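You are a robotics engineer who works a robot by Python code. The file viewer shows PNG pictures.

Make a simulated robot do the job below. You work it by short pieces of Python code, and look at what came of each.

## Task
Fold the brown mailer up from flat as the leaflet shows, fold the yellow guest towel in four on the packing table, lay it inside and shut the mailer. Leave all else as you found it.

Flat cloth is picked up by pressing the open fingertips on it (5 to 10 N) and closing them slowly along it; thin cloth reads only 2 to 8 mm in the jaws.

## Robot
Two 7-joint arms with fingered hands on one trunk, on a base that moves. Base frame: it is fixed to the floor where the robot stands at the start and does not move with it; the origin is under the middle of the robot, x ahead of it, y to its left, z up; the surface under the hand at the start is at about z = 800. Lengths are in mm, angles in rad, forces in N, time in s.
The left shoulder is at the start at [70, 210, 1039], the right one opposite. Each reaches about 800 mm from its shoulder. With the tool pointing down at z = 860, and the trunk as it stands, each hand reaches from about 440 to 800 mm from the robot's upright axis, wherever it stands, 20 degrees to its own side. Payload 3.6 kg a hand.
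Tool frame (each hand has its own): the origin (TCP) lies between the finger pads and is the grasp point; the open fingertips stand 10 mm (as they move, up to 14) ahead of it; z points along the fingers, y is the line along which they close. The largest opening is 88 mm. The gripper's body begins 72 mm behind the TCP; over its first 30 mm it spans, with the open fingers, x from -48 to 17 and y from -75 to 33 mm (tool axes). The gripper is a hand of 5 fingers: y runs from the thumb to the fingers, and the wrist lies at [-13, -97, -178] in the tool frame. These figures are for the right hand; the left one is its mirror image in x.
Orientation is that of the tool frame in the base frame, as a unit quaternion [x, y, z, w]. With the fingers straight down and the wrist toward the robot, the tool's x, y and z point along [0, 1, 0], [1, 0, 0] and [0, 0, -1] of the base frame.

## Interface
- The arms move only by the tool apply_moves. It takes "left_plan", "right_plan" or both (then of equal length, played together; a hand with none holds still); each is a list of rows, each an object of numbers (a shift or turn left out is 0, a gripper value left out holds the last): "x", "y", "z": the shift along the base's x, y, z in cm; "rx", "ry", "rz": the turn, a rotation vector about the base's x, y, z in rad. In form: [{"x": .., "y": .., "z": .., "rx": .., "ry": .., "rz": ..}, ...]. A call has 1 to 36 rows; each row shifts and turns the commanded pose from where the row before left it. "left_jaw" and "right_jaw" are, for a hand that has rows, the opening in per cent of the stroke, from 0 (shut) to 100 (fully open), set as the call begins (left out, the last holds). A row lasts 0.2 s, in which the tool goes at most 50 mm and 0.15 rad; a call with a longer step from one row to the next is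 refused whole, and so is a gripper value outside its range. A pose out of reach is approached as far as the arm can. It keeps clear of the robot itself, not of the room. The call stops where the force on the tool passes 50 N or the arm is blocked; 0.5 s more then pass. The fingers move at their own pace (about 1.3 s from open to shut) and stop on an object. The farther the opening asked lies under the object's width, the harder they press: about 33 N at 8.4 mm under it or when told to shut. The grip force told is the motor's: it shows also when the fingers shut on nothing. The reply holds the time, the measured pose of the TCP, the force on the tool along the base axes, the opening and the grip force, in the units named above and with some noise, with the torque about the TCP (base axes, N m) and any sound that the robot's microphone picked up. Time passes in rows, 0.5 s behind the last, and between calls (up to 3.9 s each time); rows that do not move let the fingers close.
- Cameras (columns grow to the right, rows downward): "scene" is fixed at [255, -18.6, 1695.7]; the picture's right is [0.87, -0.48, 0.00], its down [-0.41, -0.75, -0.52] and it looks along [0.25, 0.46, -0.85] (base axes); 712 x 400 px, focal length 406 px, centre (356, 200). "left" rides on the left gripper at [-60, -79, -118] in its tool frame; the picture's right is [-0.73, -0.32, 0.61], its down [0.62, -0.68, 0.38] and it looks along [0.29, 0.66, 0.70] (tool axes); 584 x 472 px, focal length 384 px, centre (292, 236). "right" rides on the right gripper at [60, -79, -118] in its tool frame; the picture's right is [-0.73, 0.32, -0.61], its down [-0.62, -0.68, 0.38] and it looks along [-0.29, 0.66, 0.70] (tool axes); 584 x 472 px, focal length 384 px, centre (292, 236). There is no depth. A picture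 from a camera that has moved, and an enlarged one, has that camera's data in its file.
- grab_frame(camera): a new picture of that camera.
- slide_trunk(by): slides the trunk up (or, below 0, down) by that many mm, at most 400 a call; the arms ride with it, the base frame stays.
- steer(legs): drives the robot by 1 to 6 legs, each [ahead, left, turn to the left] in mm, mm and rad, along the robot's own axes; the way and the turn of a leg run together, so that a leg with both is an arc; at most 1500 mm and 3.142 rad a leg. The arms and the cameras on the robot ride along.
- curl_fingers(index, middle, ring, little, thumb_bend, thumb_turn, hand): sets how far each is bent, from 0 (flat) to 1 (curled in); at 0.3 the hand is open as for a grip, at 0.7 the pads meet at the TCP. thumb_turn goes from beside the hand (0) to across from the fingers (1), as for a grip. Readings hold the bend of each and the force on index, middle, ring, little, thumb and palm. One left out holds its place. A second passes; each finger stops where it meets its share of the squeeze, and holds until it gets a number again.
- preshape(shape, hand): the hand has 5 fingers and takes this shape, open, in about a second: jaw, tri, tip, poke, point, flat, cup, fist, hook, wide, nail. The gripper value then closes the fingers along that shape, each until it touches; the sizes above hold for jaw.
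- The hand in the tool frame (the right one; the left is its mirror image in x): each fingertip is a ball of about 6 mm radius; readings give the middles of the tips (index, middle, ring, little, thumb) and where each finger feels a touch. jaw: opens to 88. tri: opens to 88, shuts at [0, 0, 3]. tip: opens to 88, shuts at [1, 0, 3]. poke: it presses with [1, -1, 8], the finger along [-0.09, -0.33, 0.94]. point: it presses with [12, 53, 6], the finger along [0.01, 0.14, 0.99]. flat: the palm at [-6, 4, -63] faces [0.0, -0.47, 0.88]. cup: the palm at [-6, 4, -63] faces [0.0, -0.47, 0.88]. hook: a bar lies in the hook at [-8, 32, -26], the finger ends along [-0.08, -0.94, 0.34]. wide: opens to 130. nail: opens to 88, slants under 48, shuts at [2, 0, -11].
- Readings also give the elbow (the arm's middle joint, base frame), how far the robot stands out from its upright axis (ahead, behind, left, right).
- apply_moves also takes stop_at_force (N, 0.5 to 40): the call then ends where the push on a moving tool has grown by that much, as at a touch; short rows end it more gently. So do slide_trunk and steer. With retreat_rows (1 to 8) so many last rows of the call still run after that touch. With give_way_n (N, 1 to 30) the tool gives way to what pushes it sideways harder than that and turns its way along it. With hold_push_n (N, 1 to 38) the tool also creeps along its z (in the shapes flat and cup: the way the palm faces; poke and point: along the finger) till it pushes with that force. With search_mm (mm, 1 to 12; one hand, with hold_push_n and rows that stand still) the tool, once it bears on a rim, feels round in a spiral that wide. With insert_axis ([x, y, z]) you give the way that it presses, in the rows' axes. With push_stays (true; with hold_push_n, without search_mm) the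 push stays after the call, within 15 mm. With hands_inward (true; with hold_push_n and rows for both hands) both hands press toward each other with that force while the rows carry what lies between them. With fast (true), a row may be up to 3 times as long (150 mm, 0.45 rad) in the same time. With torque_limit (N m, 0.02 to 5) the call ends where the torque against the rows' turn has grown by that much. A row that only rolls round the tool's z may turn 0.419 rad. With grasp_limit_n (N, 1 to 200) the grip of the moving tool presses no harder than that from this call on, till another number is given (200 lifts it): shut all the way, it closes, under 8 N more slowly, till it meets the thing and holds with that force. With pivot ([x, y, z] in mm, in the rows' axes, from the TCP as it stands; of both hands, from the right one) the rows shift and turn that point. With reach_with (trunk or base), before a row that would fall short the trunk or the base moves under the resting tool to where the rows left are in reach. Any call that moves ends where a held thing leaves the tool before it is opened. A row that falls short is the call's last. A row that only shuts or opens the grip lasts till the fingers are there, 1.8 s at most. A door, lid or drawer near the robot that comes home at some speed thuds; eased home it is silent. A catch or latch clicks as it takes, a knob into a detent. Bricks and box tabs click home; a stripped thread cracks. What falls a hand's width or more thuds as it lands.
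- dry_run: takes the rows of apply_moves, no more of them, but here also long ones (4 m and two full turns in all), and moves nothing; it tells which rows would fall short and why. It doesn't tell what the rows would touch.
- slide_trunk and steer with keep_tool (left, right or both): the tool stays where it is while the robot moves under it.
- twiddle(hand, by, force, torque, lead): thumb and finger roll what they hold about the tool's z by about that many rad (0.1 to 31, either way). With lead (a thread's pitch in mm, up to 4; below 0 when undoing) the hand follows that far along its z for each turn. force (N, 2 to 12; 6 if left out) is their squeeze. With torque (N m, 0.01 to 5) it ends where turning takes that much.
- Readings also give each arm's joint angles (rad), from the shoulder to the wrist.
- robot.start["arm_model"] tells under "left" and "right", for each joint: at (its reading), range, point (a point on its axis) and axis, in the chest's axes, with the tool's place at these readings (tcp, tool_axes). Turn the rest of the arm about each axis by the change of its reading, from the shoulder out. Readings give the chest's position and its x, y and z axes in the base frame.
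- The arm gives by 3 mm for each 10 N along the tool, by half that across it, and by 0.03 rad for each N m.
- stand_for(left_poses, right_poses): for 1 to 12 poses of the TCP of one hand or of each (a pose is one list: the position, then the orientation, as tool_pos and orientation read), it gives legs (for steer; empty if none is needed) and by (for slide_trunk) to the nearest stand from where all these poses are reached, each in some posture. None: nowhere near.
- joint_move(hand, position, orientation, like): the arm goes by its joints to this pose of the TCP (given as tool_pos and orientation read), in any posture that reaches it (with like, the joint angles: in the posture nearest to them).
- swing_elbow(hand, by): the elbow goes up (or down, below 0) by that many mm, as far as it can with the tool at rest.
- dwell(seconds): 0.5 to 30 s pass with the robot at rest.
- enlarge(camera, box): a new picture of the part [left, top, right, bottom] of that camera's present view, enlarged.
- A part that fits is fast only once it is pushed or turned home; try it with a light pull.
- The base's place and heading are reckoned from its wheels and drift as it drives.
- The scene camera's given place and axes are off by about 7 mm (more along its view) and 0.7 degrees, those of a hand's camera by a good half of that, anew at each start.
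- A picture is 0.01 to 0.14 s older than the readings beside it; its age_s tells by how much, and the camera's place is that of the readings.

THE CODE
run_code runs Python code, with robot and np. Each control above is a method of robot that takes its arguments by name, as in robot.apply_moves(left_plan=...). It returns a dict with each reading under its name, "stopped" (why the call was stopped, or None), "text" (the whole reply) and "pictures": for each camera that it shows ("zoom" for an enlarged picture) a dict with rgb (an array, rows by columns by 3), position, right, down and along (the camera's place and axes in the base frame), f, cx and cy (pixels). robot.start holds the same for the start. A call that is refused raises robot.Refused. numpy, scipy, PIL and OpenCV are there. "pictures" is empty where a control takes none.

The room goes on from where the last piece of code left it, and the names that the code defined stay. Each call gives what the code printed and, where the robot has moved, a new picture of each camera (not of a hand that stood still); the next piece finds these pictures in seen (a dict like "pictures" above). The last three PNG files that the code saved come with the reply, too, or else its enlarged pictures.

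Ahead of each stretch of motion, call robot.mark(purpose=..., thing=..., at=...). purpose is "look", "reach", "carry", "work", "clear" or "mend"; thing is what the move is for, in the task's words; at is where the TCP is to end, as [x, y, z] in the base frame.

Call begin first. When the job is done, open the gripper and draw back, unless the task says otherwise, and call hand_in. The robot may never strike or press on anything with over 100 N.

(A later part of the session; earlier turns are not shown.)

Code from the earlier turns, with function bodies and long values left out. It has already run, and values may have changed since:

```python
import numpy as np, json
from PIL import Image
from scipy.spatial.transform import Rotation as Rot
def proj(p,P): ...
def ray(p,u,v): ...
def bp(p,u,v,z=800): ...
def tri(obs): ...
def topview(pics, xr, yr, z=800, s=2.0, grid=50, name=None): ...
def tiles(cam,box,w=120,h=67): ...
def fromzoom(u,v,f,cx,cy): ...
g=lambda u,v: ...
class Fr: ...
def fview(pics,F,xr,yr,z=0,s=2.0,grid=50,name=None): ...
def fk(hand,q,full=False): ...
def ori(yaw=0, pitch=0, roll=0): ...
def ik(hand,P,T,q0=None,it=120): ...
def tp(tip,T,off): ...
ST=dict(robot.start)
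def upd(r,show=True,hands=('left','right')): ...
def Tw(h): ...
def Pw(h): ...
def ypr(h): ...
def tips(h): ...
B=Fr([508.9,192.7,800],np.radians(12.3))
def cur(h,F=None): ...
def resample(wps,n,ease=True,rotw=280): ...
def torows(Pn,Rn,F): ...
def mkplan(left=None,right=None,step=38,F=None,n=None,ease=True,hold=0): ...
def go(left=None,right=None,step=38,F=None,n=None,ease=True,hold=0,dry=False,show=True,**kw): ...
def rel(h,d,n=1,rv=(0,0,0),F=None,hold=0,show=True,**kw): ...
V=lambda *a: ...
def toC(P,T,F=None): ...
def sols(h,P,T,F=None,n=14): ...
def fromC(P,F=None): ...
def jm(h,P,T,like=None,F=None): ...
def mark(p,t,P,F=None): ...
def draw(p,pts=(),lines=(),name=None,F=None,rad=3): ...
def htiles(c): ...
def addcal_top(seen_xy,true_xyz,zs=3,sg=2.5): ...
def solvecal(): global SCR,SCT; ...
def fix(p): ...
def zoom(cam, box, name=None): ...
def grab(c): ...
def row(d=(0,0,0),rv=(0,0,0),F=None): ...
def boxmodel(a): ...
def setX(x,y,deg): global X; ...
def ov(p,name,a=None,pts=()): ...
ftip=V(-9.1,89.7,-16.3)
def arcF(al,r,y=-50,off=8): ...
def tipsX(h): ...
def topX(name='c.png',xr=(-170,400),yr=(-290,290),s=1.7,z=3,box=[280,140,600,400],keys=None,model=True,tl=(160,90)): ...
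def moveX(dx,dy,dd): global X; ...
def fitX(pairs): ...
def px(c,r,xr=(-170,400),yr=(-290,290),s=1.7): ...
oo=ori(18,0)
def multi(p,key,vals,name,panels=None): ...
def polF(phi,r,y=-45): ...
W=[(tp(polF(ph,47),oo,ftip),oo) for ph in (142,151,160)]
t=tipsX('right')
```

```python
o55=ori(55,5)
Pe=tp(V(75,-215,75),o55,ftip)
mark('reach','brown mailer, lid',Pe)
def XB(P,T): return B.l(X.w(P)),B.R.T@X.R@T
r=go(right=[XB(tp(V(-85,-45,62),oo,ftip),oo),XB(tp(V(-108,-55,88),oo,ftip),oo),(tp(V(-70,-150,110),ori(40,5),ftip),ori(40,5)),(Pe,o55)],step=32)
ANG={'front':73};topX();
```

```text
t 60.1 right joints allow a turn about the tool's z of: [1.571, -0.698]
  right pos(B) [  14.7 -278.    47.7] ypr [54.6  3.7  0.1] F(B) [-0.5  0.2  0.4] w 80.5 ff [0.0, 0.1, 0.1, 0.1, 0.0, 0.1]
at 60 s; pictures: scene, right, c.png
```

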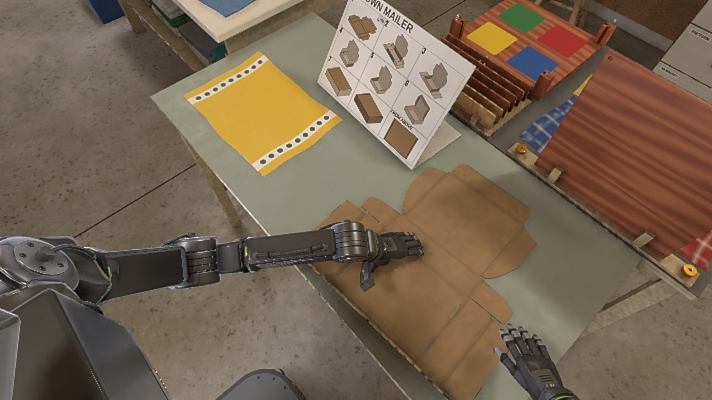

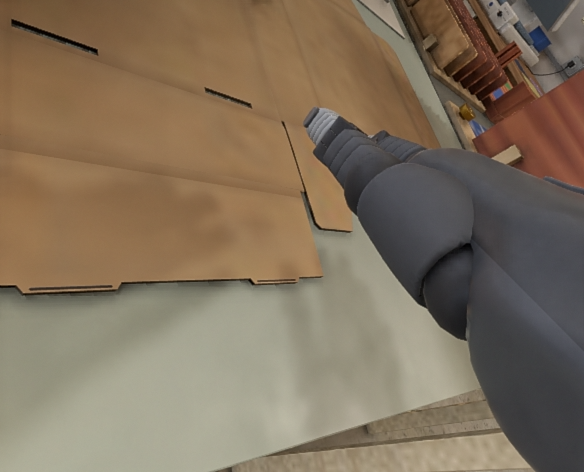

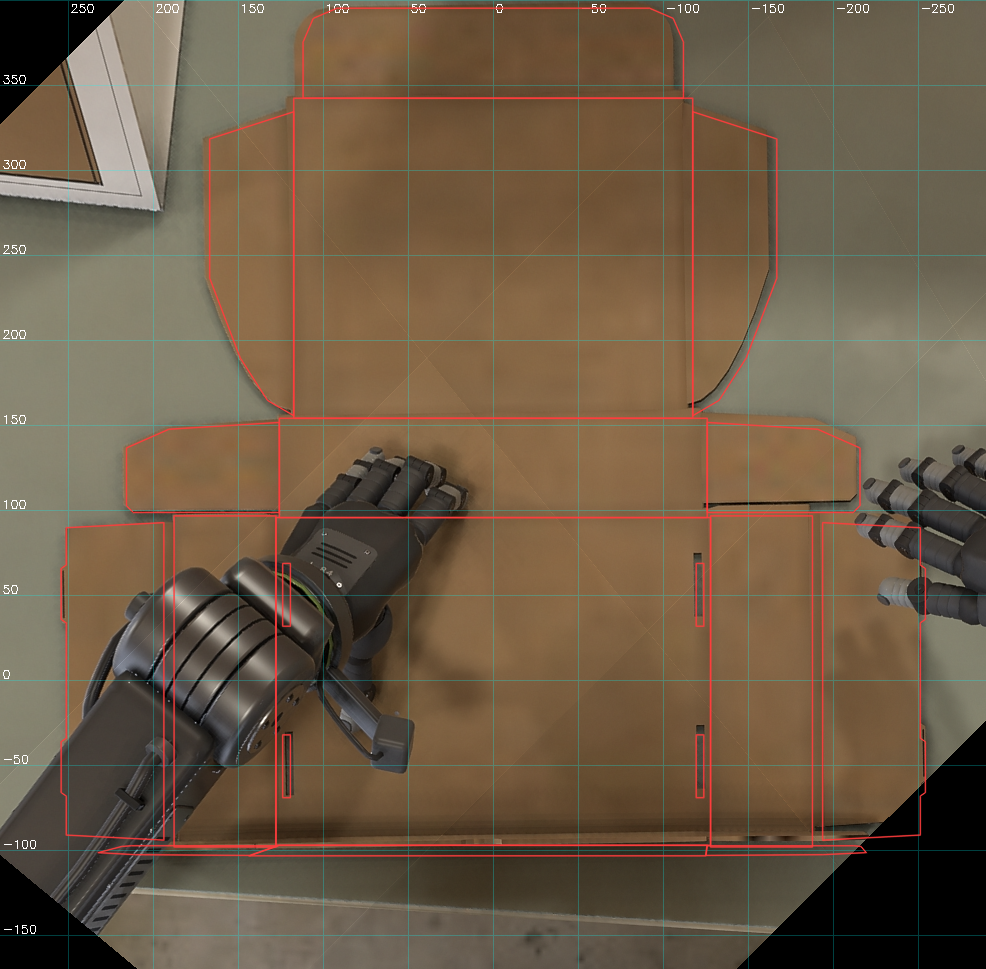

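```python
fitX([((69,-121.75),px(698,553)),((-32,-121.75),px(700,725)),((-50.5,121.75),px(288.5,764)),((343,117.5),px(287,97)),((335,-117.5),px(686,104))])
multi(zoom('scene',[330,290,450,360]),'front',[70,80,90],'a.png');
zoom('scene',[330,290,450,360],'b.png');
```

```text
res [[-1.1, -0.6], [-0.9, -0.8], [0.1, 0.3], [1.3, 0.7], [0.7, 0.4]]
X in B [-22.4  -0.9   0. ] 4.73
at 60 s; pictures: a.png, b.png
```

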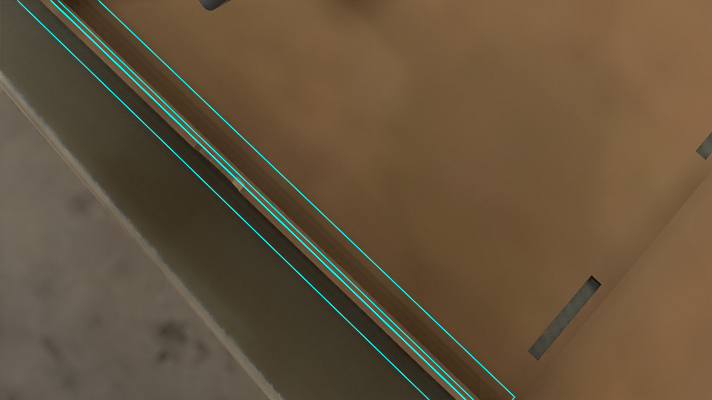

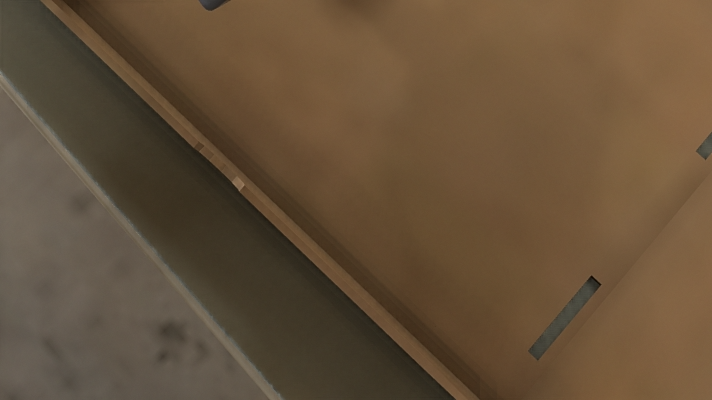

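```python
ANG={'front':78}
Tl=ori(-15,0.8); thumbW=V(0,-70.7,-12.6)
Pl=V(-87,15,8)-Tl@thumbW
mark('reach','brown mailer, base',Pl,X)
P0,T0_=cur('left',X)
r=go(left=[(P0+[-2,0,16],T0_),(Pl+[6,0,18],Tl),(Pl+[0,0,7],Tl)],F=X,step=25)
r=upd(robot.apply_moves(left_plan=[{}]*4,hold_push_n=3),hands=['left']);print(tipsX('left'))
Xt=Fr(B.w([-122,12,0]),B.a)
P0,T0_=cur('left',X)
tgt=(B.l(Xt.w(P0+[-3,0,0])),T0_)
mark('work','brown mailer',tgt[0])
go(left=[tgt],step=12,dry=True)
```

```text
t 62.1 left joints allow a turn about the tool's z of: [2.094, -0.349]
  left pos(B) [-41.2  -5.7  -3.4] ypr [-11.    0.3  -0. ] F(B) [ 0.9 -0.1  2.4] w 129.7 ff [0.0, 1.7, 0.1, 0.1, 0.8, 0.1]
t 63.0 left joints allow a turn about the tool's z of: [2.094, -0.349]
  left pos(B) [-41.   -5.8  -2.8] ypr [-11.    0.4  -0.1] F(B) [1.1 0.8 3.4] w 130.0 ff [0.0, 1.9, 0.0, 0.0, 1.8, 0.1]
[[ 47.3 -26.7  10.3]
 [ 52.5 -13.9   9.5]
 [ 55.3  -0.3  11.3]
 [ 55.4  16.2  30.9]
 [-87.7  16.2  10.7]]
DRY 10 every row is in reach
left fingertips at the last pose, as now bent (base frame): [[436.0, 161.0, 808.0], [438.0, 175.0, 807.0], [438.0, 189.0, 809.0], [434.0, 205.0, 828.0], [295.0, 173.0, 808.0]]
at 63 s; pictures: scene, left
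```

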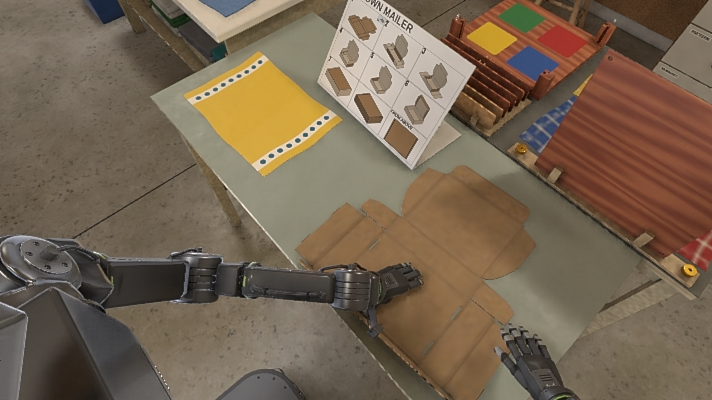

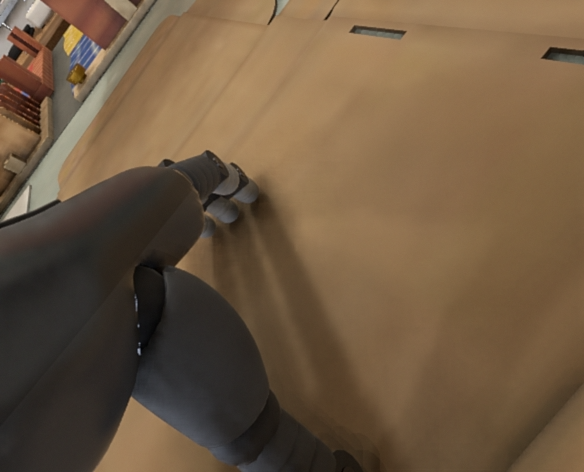

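```python
r=go(left=[tgt],step=12,hold_push_n=3)
X=Xt
print(tipsX('left'),ST['left_touch'])
topX(box=[240,150,580,400]);ov(grab('left'),'a.png');
```

```text
t 65.8 left joints allow a turn about the tool's z of: [4.014, -0.524]
  left pos(B) [-144.7    8.1   -2.5] ypr [-15.1   0.3   0. ] F(B) [0.9 0.3 2.8] w 129.9 ff [0.0, 2.4, 0.1, 0.0, 0.2, 0.0]
[[ 43.9 -26.5  10.5]
 [ 48.5 -13.7   8.4]
 [ 51.5   0.1  11.5]
 [ 51.5  16.5  31.2]
 [-91.6  15.2   9.3]] [None, [9.3, 76.4, -6.1], None, None, None]
at 66 s; pictures: scene, left, c.png, a.png
```

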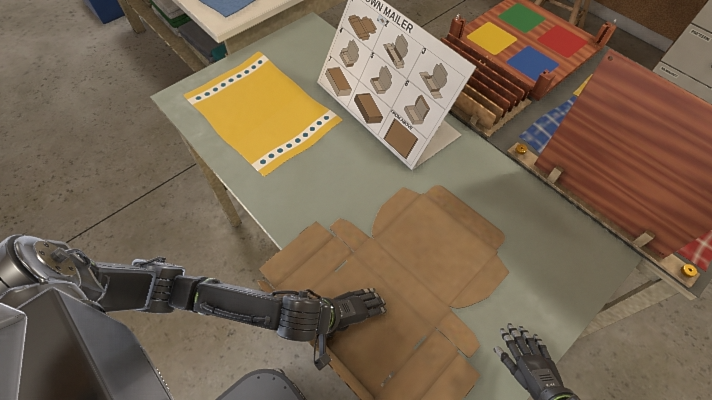

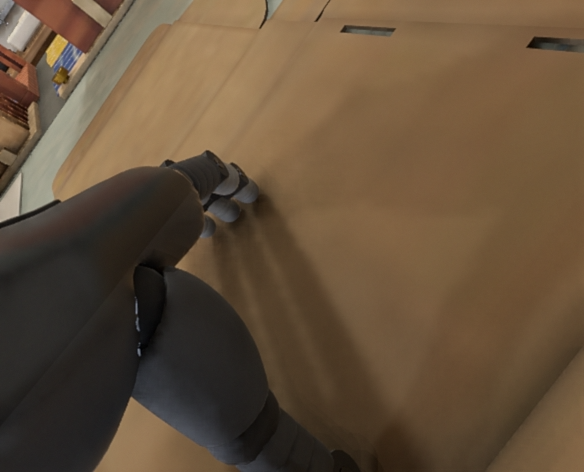

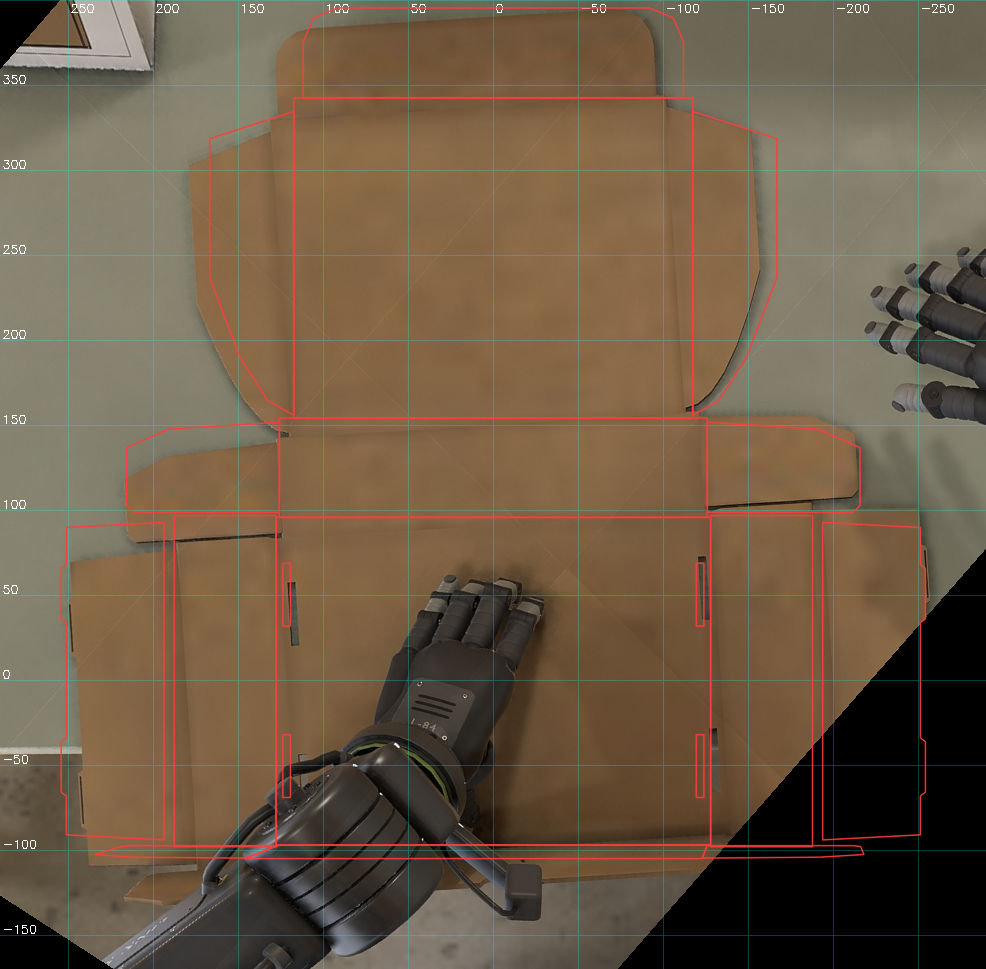

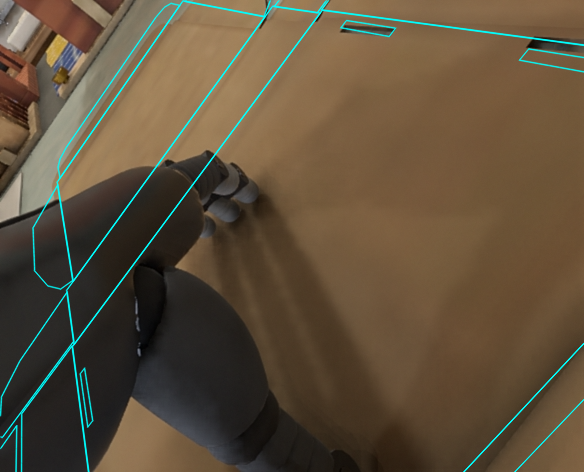

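```python
fitX([((50.5,-121.75),px(704,588)),((-50.5,-121.75),px(715,760)),((50.5,121.75),px(293.5,614)),((343,117.5),px(270,119)),((343,-117.5),px(664,95))])
multi(zoom('scene',[290,310,410,400]),'front',[60,70,80],'a.png');
zoom('scene',[240,260,400,400],'b.png');print(tipsX('left'))
```

```text
res [[-0.6, -0.5], [-0.2, -0.4], [-0.6, 1.0], [0.4, 1.3], [1.0, -1.4]]
X in B [-126.5    5.7    0. ] 3.6
[[ 47.  -23.1  10.5]
 [ 52.5 -10.7   8.4]
 [ 56.3   2.8  11.5]
 [ 57.3  19.3  31.2]
 [-85.5  26.9   9.3]]
at 66 s; pictures: a.png, b.png
```

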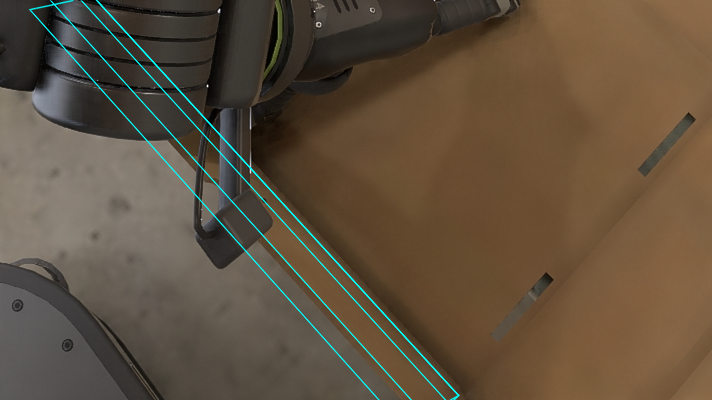

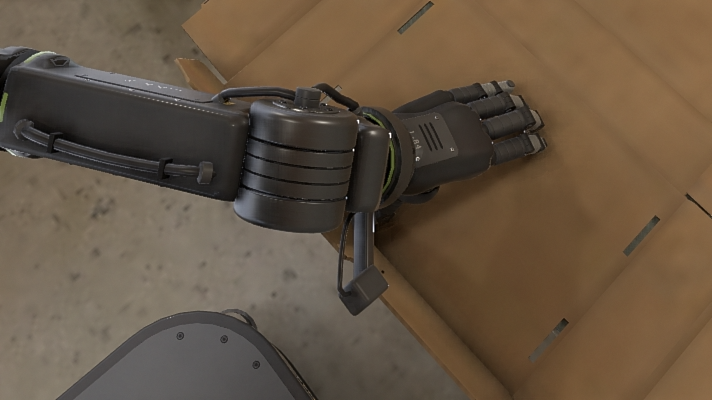

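```python
za=zoom('scene',[320,345,400,390],'a.png');ga=grab('left')
r=upd(robot.dwell(seconds=10),hands=['left'])
zb=zoom('scene',[320,345,400,390]);gb=grab('left')
multi(zb,'front',[60,65,70],'b.png')
Image.fromarray(np.hstack([ga['rgb'][300:,380:],gb['rgb'][300:,380:]])).resize((1224,516)).save('c.png')
```

```text
t 75.8 
  left pos(B) [-145.     7.9   -2.5] ypr [-15.2   0.4   0.1] F(B) [-2.  -0.1  3.5] w 129.4 ff [0.1, 3.8, 0.0, 0.0, 0.1, 0.0]
at 76 s; pictures: scene, a.png, b.png, c.png
```

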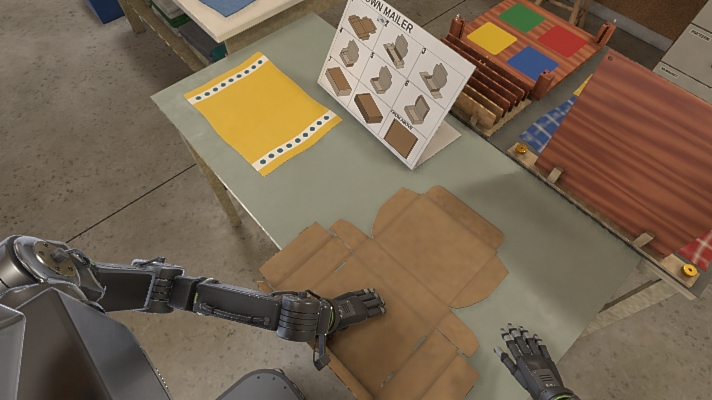

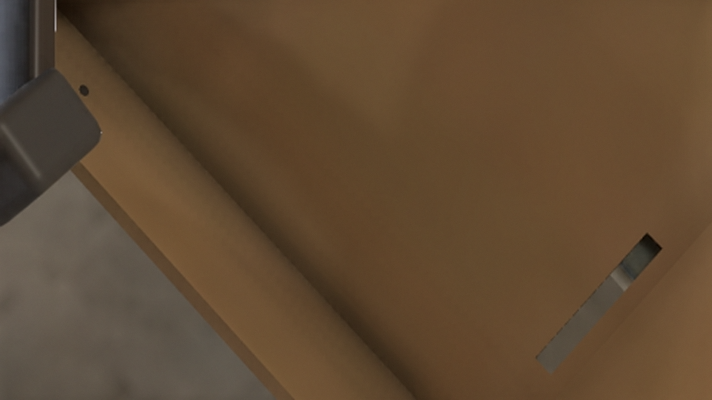

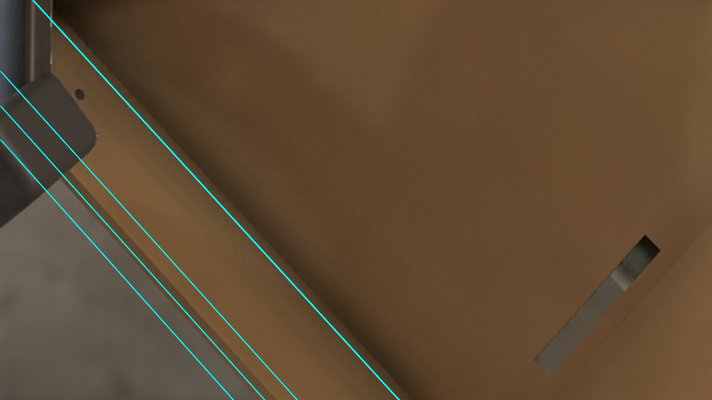

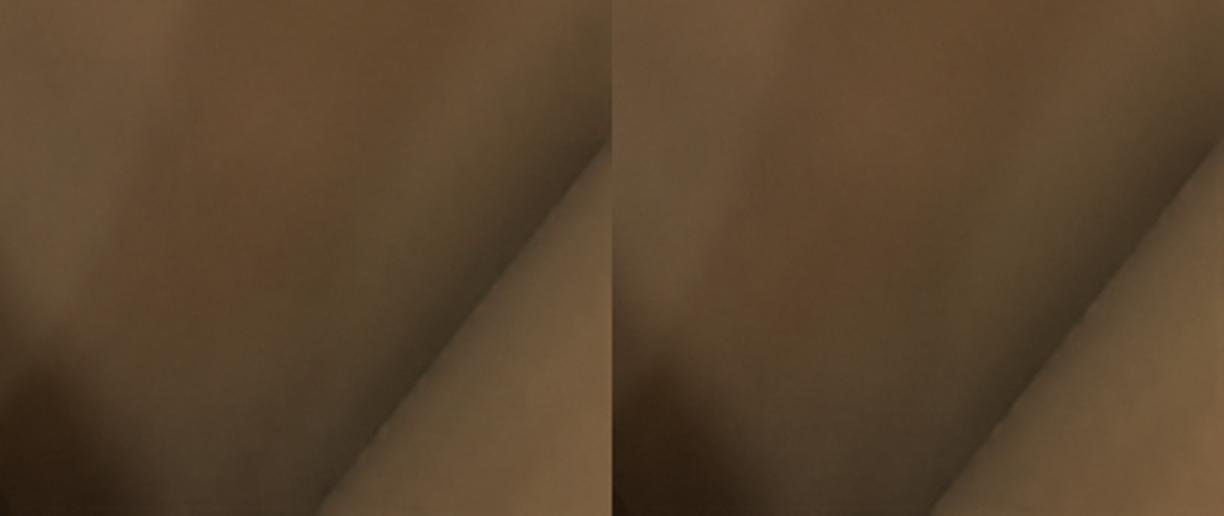

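```python
ANG={'front':66}
r=upd(robot.curl_fingers(thumb_turn=0.55,thumb_bend=1.0,hand='right'),hands=['right']);print(ST['right_fingertips'],ST['right_bend'])
def about(P,T,c,ax,deg):
    R=Rot.from_rotvec(np.array(ax,float)*np.radians(deg)).as_matrix();return np.array(c,float)+R@(P-np.array(c,float)),R@T
PL0,TL0=cur('left')
W=[about(PL0,TL0,[-162,0,0],[0,-1,0],a) for a in (5,10,14)]
mark('work','brown mailer, base',W[-1][0])
r=go(left=W,n=5);print(ST['right_fingertips'],ST['right_bend'])
Image.fromarray(grab('right')['rgb']).save('a.png')
```

```text
t 77.4 
  right pos(B) [  15.5 -278.8   48.1] ypr [54.6  3.7  0.1] F(B) [-0.4 -0.  -0.1] w 40.0 ff [0.0, 0.1, 0.0, 0.0, 0.0, 0.0]
[[10.3, 80.3, -20.2], [-8.7, 89.5, -15.5], [-27.3, 81.8, -20.1], [-46.4, 64.4, -31.5], [30.6, 33.0, -37.9]] [0.0, 0.0, 0.01, 0.0, 0.98, 0.06]
t 79.0 left joints allow a turn about the tool's z of: [4.887, -0.873]
  left pos(B) [-143.9    8.1    0.6] ypr [-15.8  13.5   3.9] F(B) [-0.  -1.   2.6] w 129.9 ff [0.1, 0.0, 0.1, 0.1, 1.8, 0.1]
[[10.3, 80.3, -20.2], [-8.7, 89.5, -15.5], [-27.3, 81.8, -20.1], [-46.4, 64.4, -31.5], [30.9, 32.1, -39.2]] [0.0, 0.0, 0.01, 0.0, 0.97, 0.06]
at 79 s; pictures: scene, right, left, a.png
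```

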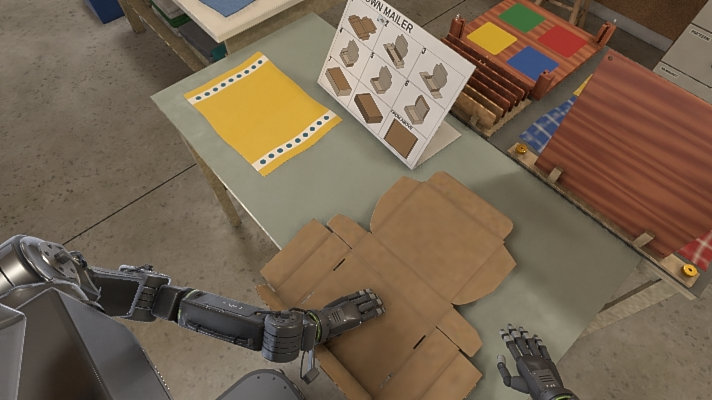

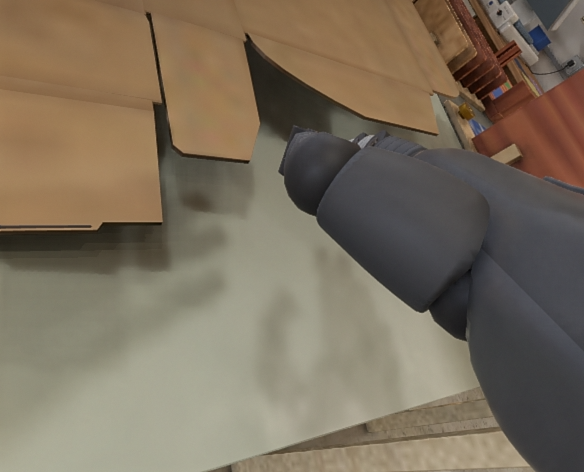

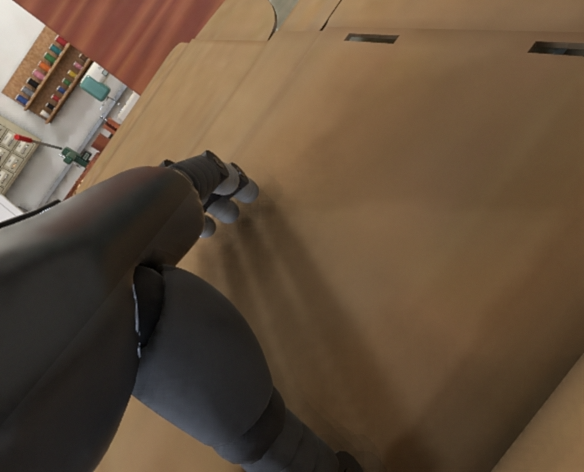

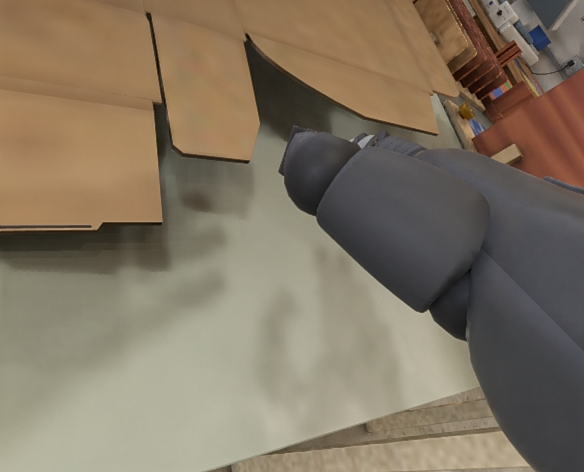

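```python
X0=X
class Fr3(Fr):
    def __init__(s,o,R,a): s.o=np.array(o,float);s.R=R;s.a=a
def tilt(X0,deg):
    c=B.w([-162,0,0]);R=Rot.from_rotvec(B.R@V(0,-1,0)*np.radians(deg)).as_matrix()
    return Fr3(c+R@(X0.o-c),R@X0.R,X0.a)
X=tilt(X0,13)
zs=zoom('scene',[400,160,560,400]);gr=grab('right')
ov(zs,'a.png');ov(gr,'b.png');zoom('scene',[480,310,580,400],'c.png')
X=X0
```

```text
at 79 s; pictures: a.png, b.png, c.png
```

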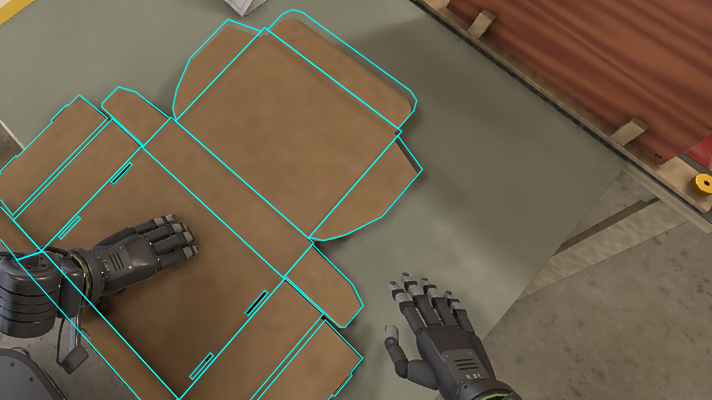

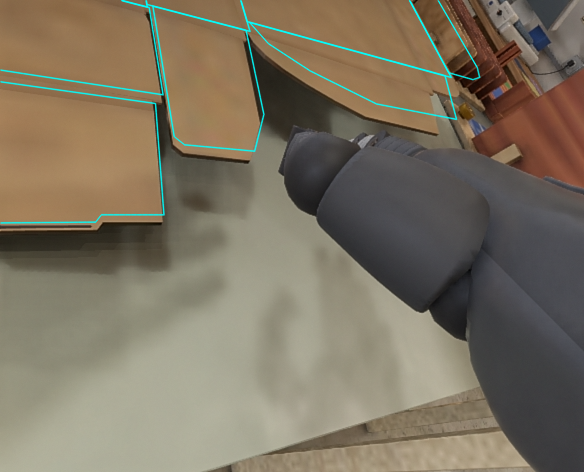

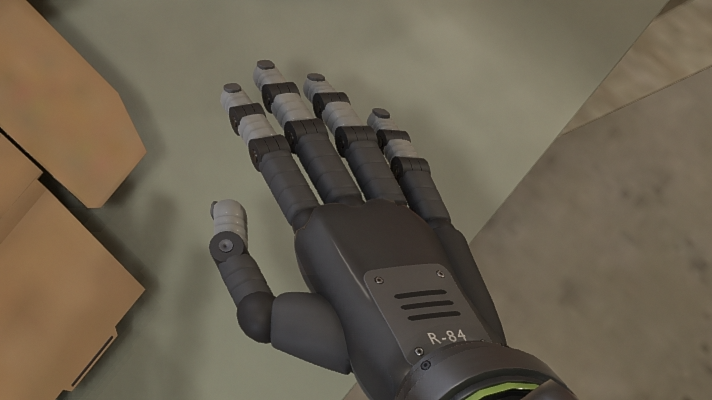

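```python
o1=ori(65,5)
W=[(tp(V(222,-195,30),o1,ftip),o1),(tp(V(228,-175,15),o1,ftip),o1),(tp(V(236,-128,14),o1,ftip),o1)]
mark('reach','brown mailer, lid',W[-1][0],X)
r=go(right=W,F=X,step=22);print(tipsX('right'))
r=go(left=[about(PL0,TL0,[-162,0,0],[0,-1,0],a) for a in (7,0)],n=4)
r=upd(robot.apply_moves(left_plan=[{}]*4,hold_push_n=20,push_stays=True),hands=['left','right']);print(tipsX('left'))
ov(grab('left'),'a.png');
```

```text
t 82.0 right joints allow a turn about the tool's z of: [2.618, 0.0]
  right pos(B) [  76.8 -185.4  -10.1] ypr [68.4  4.8 -0.1] F(B) [ 0.8  0.  -0.4] w 40.3 ff [0.0, 0.0, 0.0, 0.0, 0.1, 0.0]
[[ 214.9 -128.2   16.8]
 [ 236.2 -127.7   12.9]
 [ 249.6 -142.9   16.9]
 [ 259.  -167.6   26.8]
 [ 175.1 -164.4   31.6]]
t 83.3 left joints allow a turn about the tool's z of: [4.014, -0.524]
  left pos(B) [-145.1    7.6   -3.5] ypr [-15.2   1.1  -0.1] F(B) [-1.5  2.1  4.8] w 129.8 ff [0.0, 4.5, 0.0, 0.1, 0.0, 0.1]
t 84.8 left joints allow a turn about the tool's z of: [4.014, -0.524]
  left pos(B) [-143.2    8.1   -4.5] ypr [-14.9   1.5  -0.3] F(B) [ 0.9  3.6 20.2] w 129.9 ff [0.1, 12.0, 0.0, 0.1, 8.6, 0.1]
  right pos(B) [  75.3 -185.4  -11.2] ypr [68.5  4.7 -0.1] F(B) [-0.4 -1.5 -1.8] w 39.5 ff [1.8, 1.2, 0.0, 0.1, 0.0, 0.0]
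[[ 48.4 -22.9   9.9]
 [ 54.8 -10.5   9.6]
 [ 57.6   3.1  10.8]
 [ 58.2  19.8  30.3]
 [-84.5  26.5   7.1]]
at 85 s; pictures: scene, right, left, a.png
```

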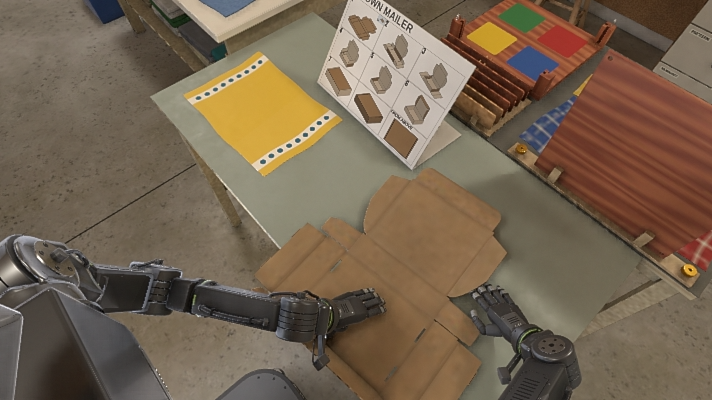

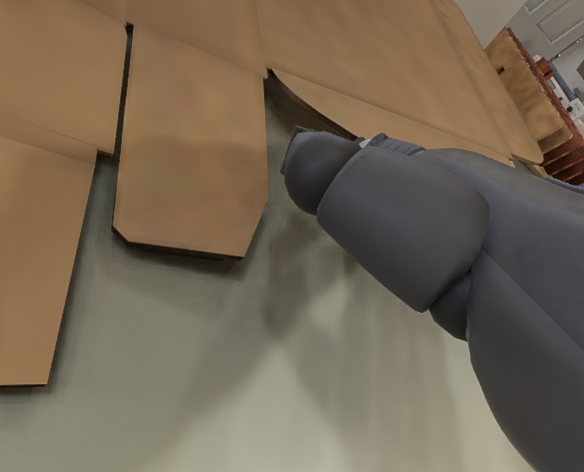

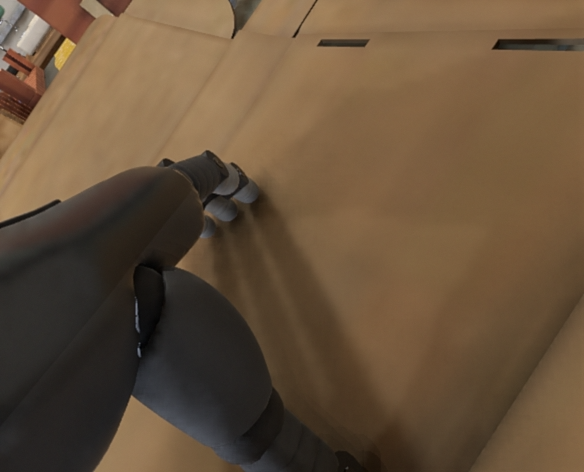

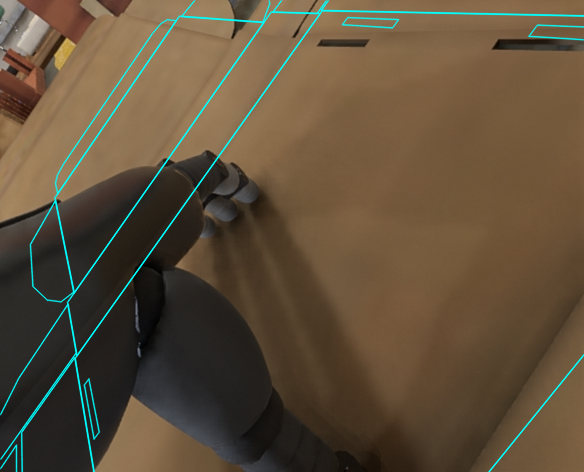

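```python
topX(box=[240,150,580,400]);
g=grab('left')
print([np.round(X.l(bp(g,u,v,803.4)),1) for u,v in[(319,43),(367,43),(494,44)]])
```

```text
[array([  75.2, -106.1,    3.4]), array([  39.2, -109.2,    3.4]), array([ -23.1, -114.3,    3.4])]
at 85 s; pictures: c.png
```

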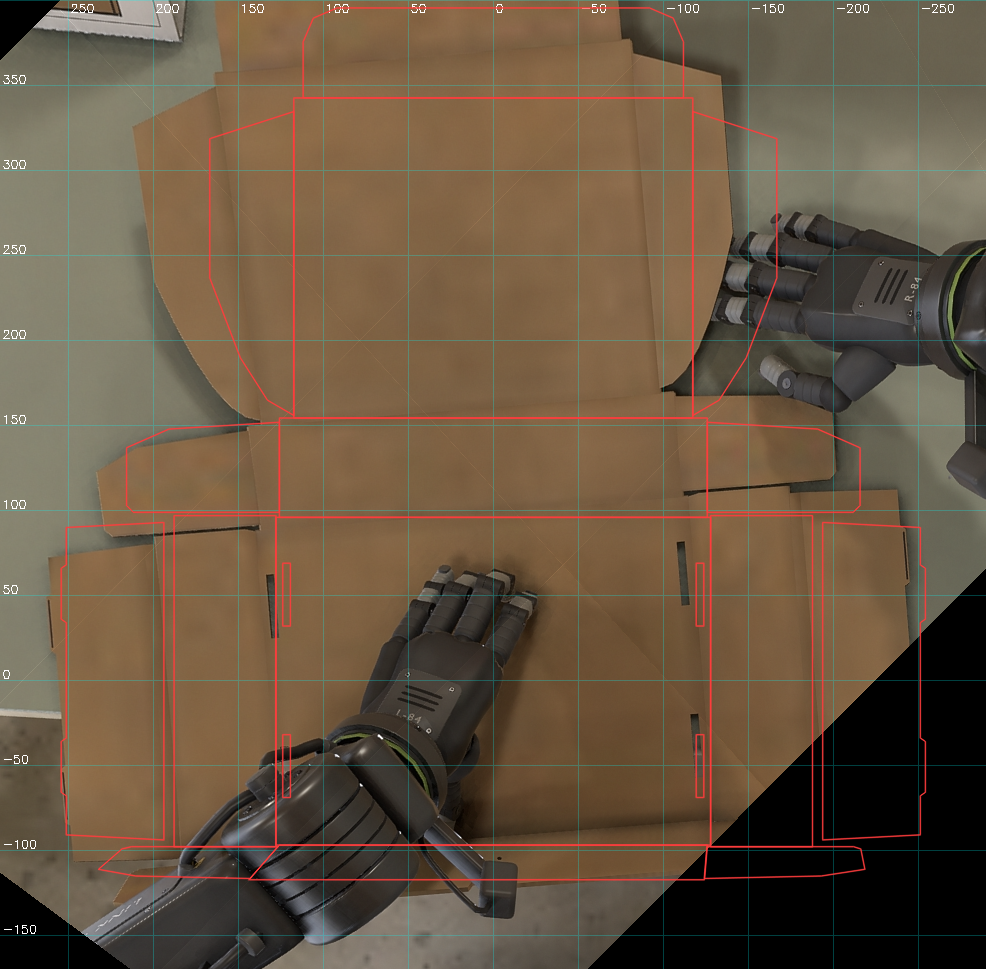

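```python
fitX([((50.5,-121.75),px(683,573)),((-32,-121.75),px(694,714)),((50.5,121.75),px(273,606)),((97,188),px(153,536)),((97,-188),px(789,487))])
itip=V(10.3,80.3,-20.2)
def polB(phi,r,y): a=np.radians(phi);return V(96+r*np.cos(a),y,1.9+r*np.sin(a))
print(tipsX('right'),tipsX('left'))
SEQ=[(15,108,-128,62,7),(25,102,-116,64,8),(40,90,-110,70,8),(58,74,-106,80,6),(75,60,-105,88,3),(90,54,-105,90,0)]
WB=[(tp(polB(ph,r_,y),ori(yw,pt),itip),ori(yw,pt)) for ph,r_,y,yw,pt in SEQ]
go(right=WB,F=X,step=14,dry=True)
```

```text
res [[-0.5, -0.4], [0.1, -0.4], [-0.0, 1.1], [0.0, 0.2], [0.4, -0.5]]
X in B [-124.3   11.1    0. ] 8.05
[[ 200.5 -151.1   13.8]
 [ 221.7 -150.5   11.5]
 [ 233.2 -166.5   15.6]
 [ 240.8 -191.8   25.6]
 [ 157.4 -182.2   30.5]] [[ 43.5 -31.7   9.9]
 [ 50.8 -19.8   9.6]
 [ 54.7  -6.4  10.8]
 [ 56.6  10.1  30.3]
 [-85.2  27.9   7.1]]
DRY 15 every row is in reach
right fingertips at the last pose, as now bent (base frame): [[514.0, 112.0, 855.0], [528.0, 127.0, 851.0], [548.0, 128.0, 856.0], [571.0, 117.0, 867.0], [510.0, 61.0, 875.0]]
at 85 s; pictures: scene
```

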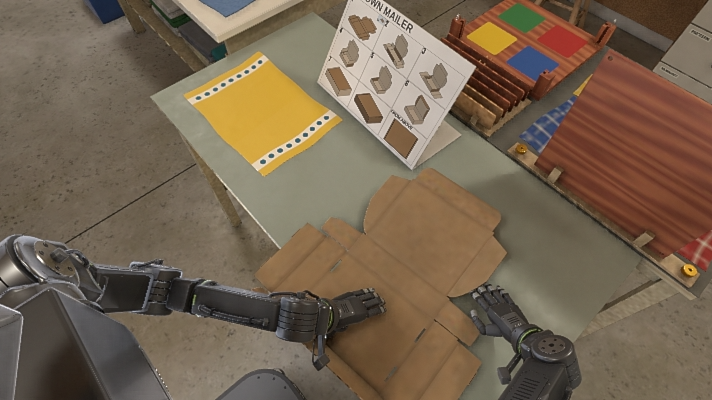

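```python
SEQ=[(8,107,-132,62,7),(15,106,-117,62,8),(27,100,-110,65,8),(42,90,-107,71,8),(58,74,-105,80,6),(75,60,-105,88,3),(90,54,-105,90,0)]
WB=[(tp(polB(ph,r_,y),ori(yw,pt),itip),ori(yw,pt)) for ph,r_,y,yw,pt in SEQ]
mark('work','brown mailer, back wall',WB[-1][0],X)
r=go(right=WB,F=X,step=13,hold=2);print(tipsX('right'),ST['right_touch'],ST['left_force'])
ANG={'front':66,'back':97,'lid':10}
ov(zoom('scene',[260,150,560,400]),'a.png');ov(grab('right'),'b.png');ov(grab('left'),'c.png');
```

```text
t 88.7 right joints allow a turn about the tool's z of: [2.094, -0.349]
  right pos(B) [   8.1 -156.6   38.6] ypr [97.6  0.7  0.2] F(B) [ 3.3 -0.7  3. ] w 42.8 ff [3.8, 0.1, 0.0, 0.0, 0.1, 0.0]
[[ 103.6 -104.    60.2]
 [ 116.7  -96.3   55.6]
 [ 135.6 -103.3   59.6]
 [ 154.6 -121.    70.7]
 [  77.1 -152.8   78.3]] [[8.9, 79.8, -21.6], None, None, None, None] [-0.9, 0.2, 20.4]
at 89 s; pictures: scene, right, a.png, b.png, c.png
```

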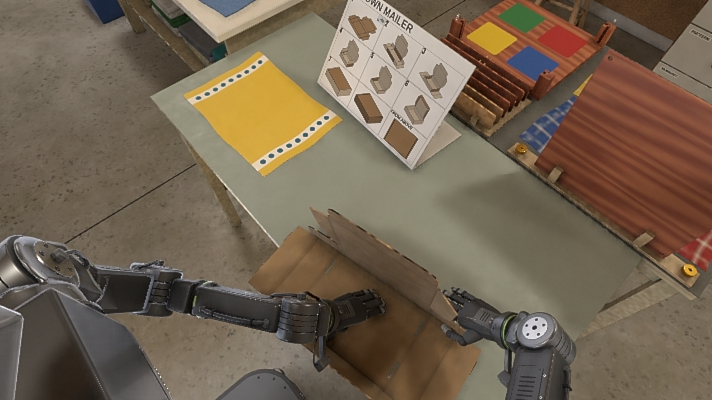

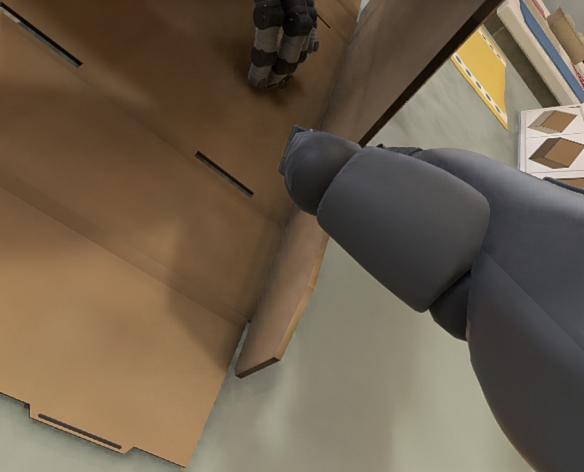

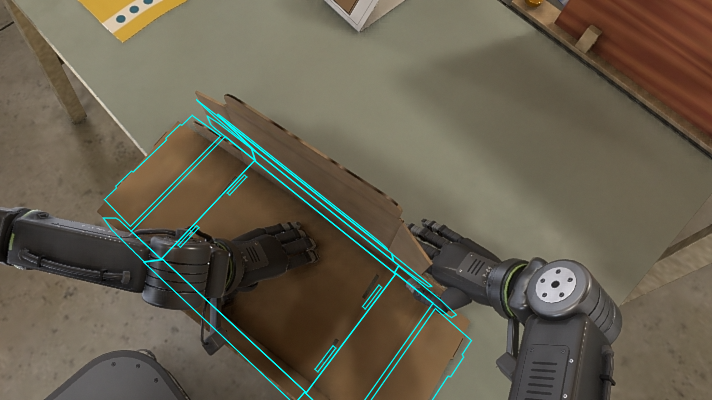

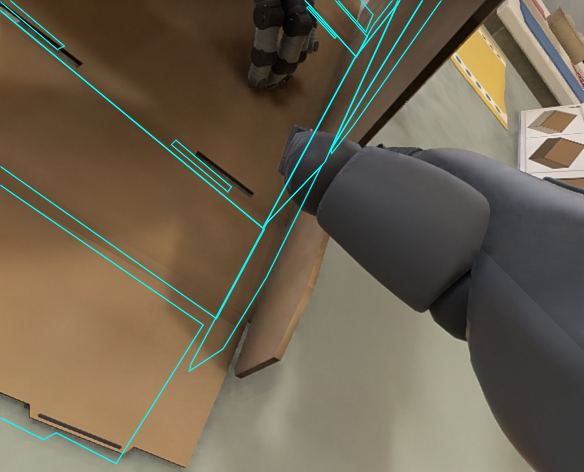

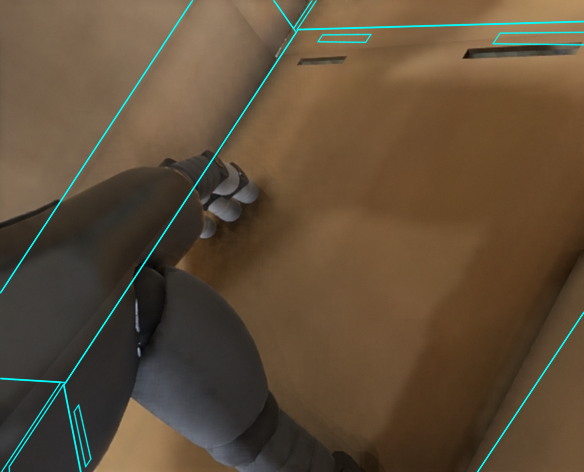

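```python
topX(box=[240,170,520,400],keys=['base','oL','oR','iL','iR','slotL0','slotL1','slotR0','slotR1'],xr=(-170,200),s=1.7);
g=grab('left');print([np.round(X.l(bp(g,u,v,803.4)),1) for u,v in[(298,62),(346,60),(466,53)]])
g=grab('right');print([np.round(X.l(bp(g,u,v,803.4)),1) for u,v in[(196,153),(252,194),(80,65),(186,466)]])
```

```text
[array([  72.4, -104.9,    3.4]), array([  35.4, -108. ,    3.4]), array([ -25.1, -114.1,    3.4])]
[array([  43.6, -118.7,    3.4]), array([  80.4, -114.8,    3.4]), array([ -20.9, -123.7,    3.4]), array([ 112.7, -242.9,    3.4])]
at 89 s; pictures: c.png
```

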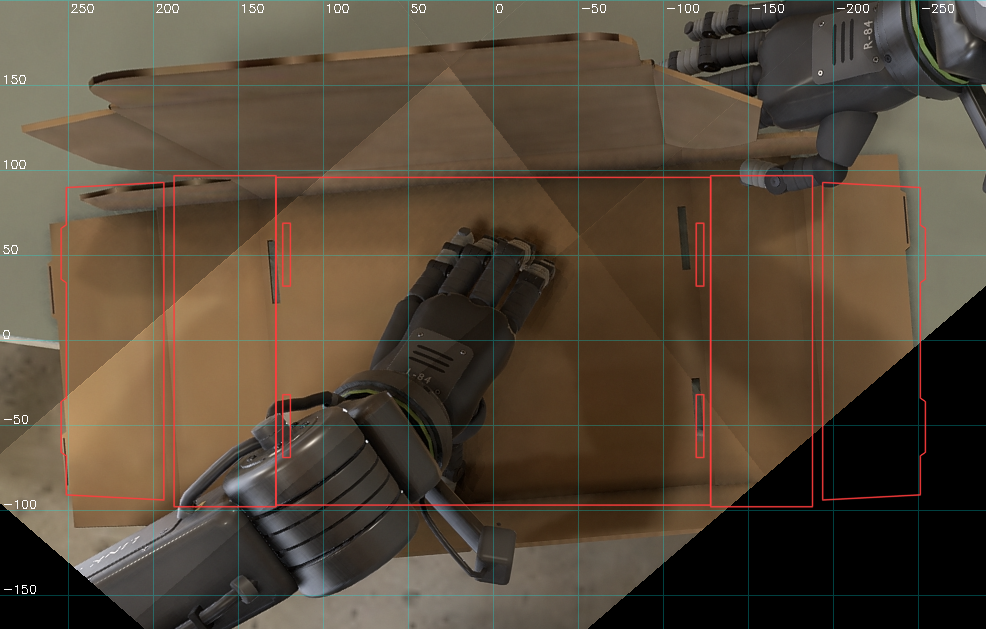

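```python
p2=lambda c,r: px(c,r,xr=(-170,200))
fitX([((50.5,-121.75),p2(684,238)),((-32,-121.75),p2(695,379)),((50.5,121.75),p2(273,272)),((90,-251.5),p2(897,156)),((90,251.5),p2(50,225))])
print(tipsX('right'),tipsX('left'))
Xt=Fr(B.w([-124,8,0]),B.a)
def carryW(h,Xa,Xb,n=4):
    P,T=cur(h,Xa);out=[]
    for s in np.linspace(0,1,n+1)[1:]:
        Fm=Fr(Xa.o+(Xb.o-Xa.o)*s,Xa.a+(Xb.a-Xa.a)*s);out.append((B.l(Fm.w(P)),B.R.T@Fm.R@T))
    return out
mark('mend','brown mailer',carryW('left',X,Xt)[-1][0])
r=go(left=carryW('left',X,Xt),right=carryW('right',X,Xt),n=8,hold=1)
X=Xt
topX(box=[240,170,520,400],keys=['base','oL','oR','iL','iR','slotL0','slotL1','slotR0','slotR1'],xr=(-170,200),s=1.7);
```

```text
res [[-0.8, -0.4], [-0.1, -0.7], [-0.6, 0.5], [0.8, -1.3], [0.6, 1.8]]
X in B [-125.9   15.4    0. ] 12.7
[[  95.5 -116.5   60.2]
 [ 109.2 -110.    55.6]
 [ 127.4 -118.5   59.6]
 [ 144.9 -137.6   70.7]
 [  65.1 -163.1   78.3]] [[ 39.2 -41.   10.8]
 [ 45.6 -30.2   8.6]
 [ 52.4 -16.8  11.7]
 [ 55.6  -0.4  31.2]
 [-84.1  28.5   8.5]]
t 91.0 left joints allow a turn about the tool's z of: [3.84, -0.698] | right joints allow a turn about the tool's z of: [1.92, -1.047]
  left pos(B) [-142.6    3.7   -3.7] ypr [-26.6   1.5  -0.1] F(B) [-3.1  2.1 20.7] w 129.7 ff [0.1, 12.2, 0.0, 0.0, 9.0, 0.0]
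  right pos(B) [ -33.8 -188.3   37.8] ypr [85.3  0.6 -0.2] F(B) [ 3.9  0.4 -0.5] w 42.2 ff [3.7, 0.1, 0.0, 0.1, 0.0, 0.0]
at 91 s; pictures: scene, right, left, c.png
```

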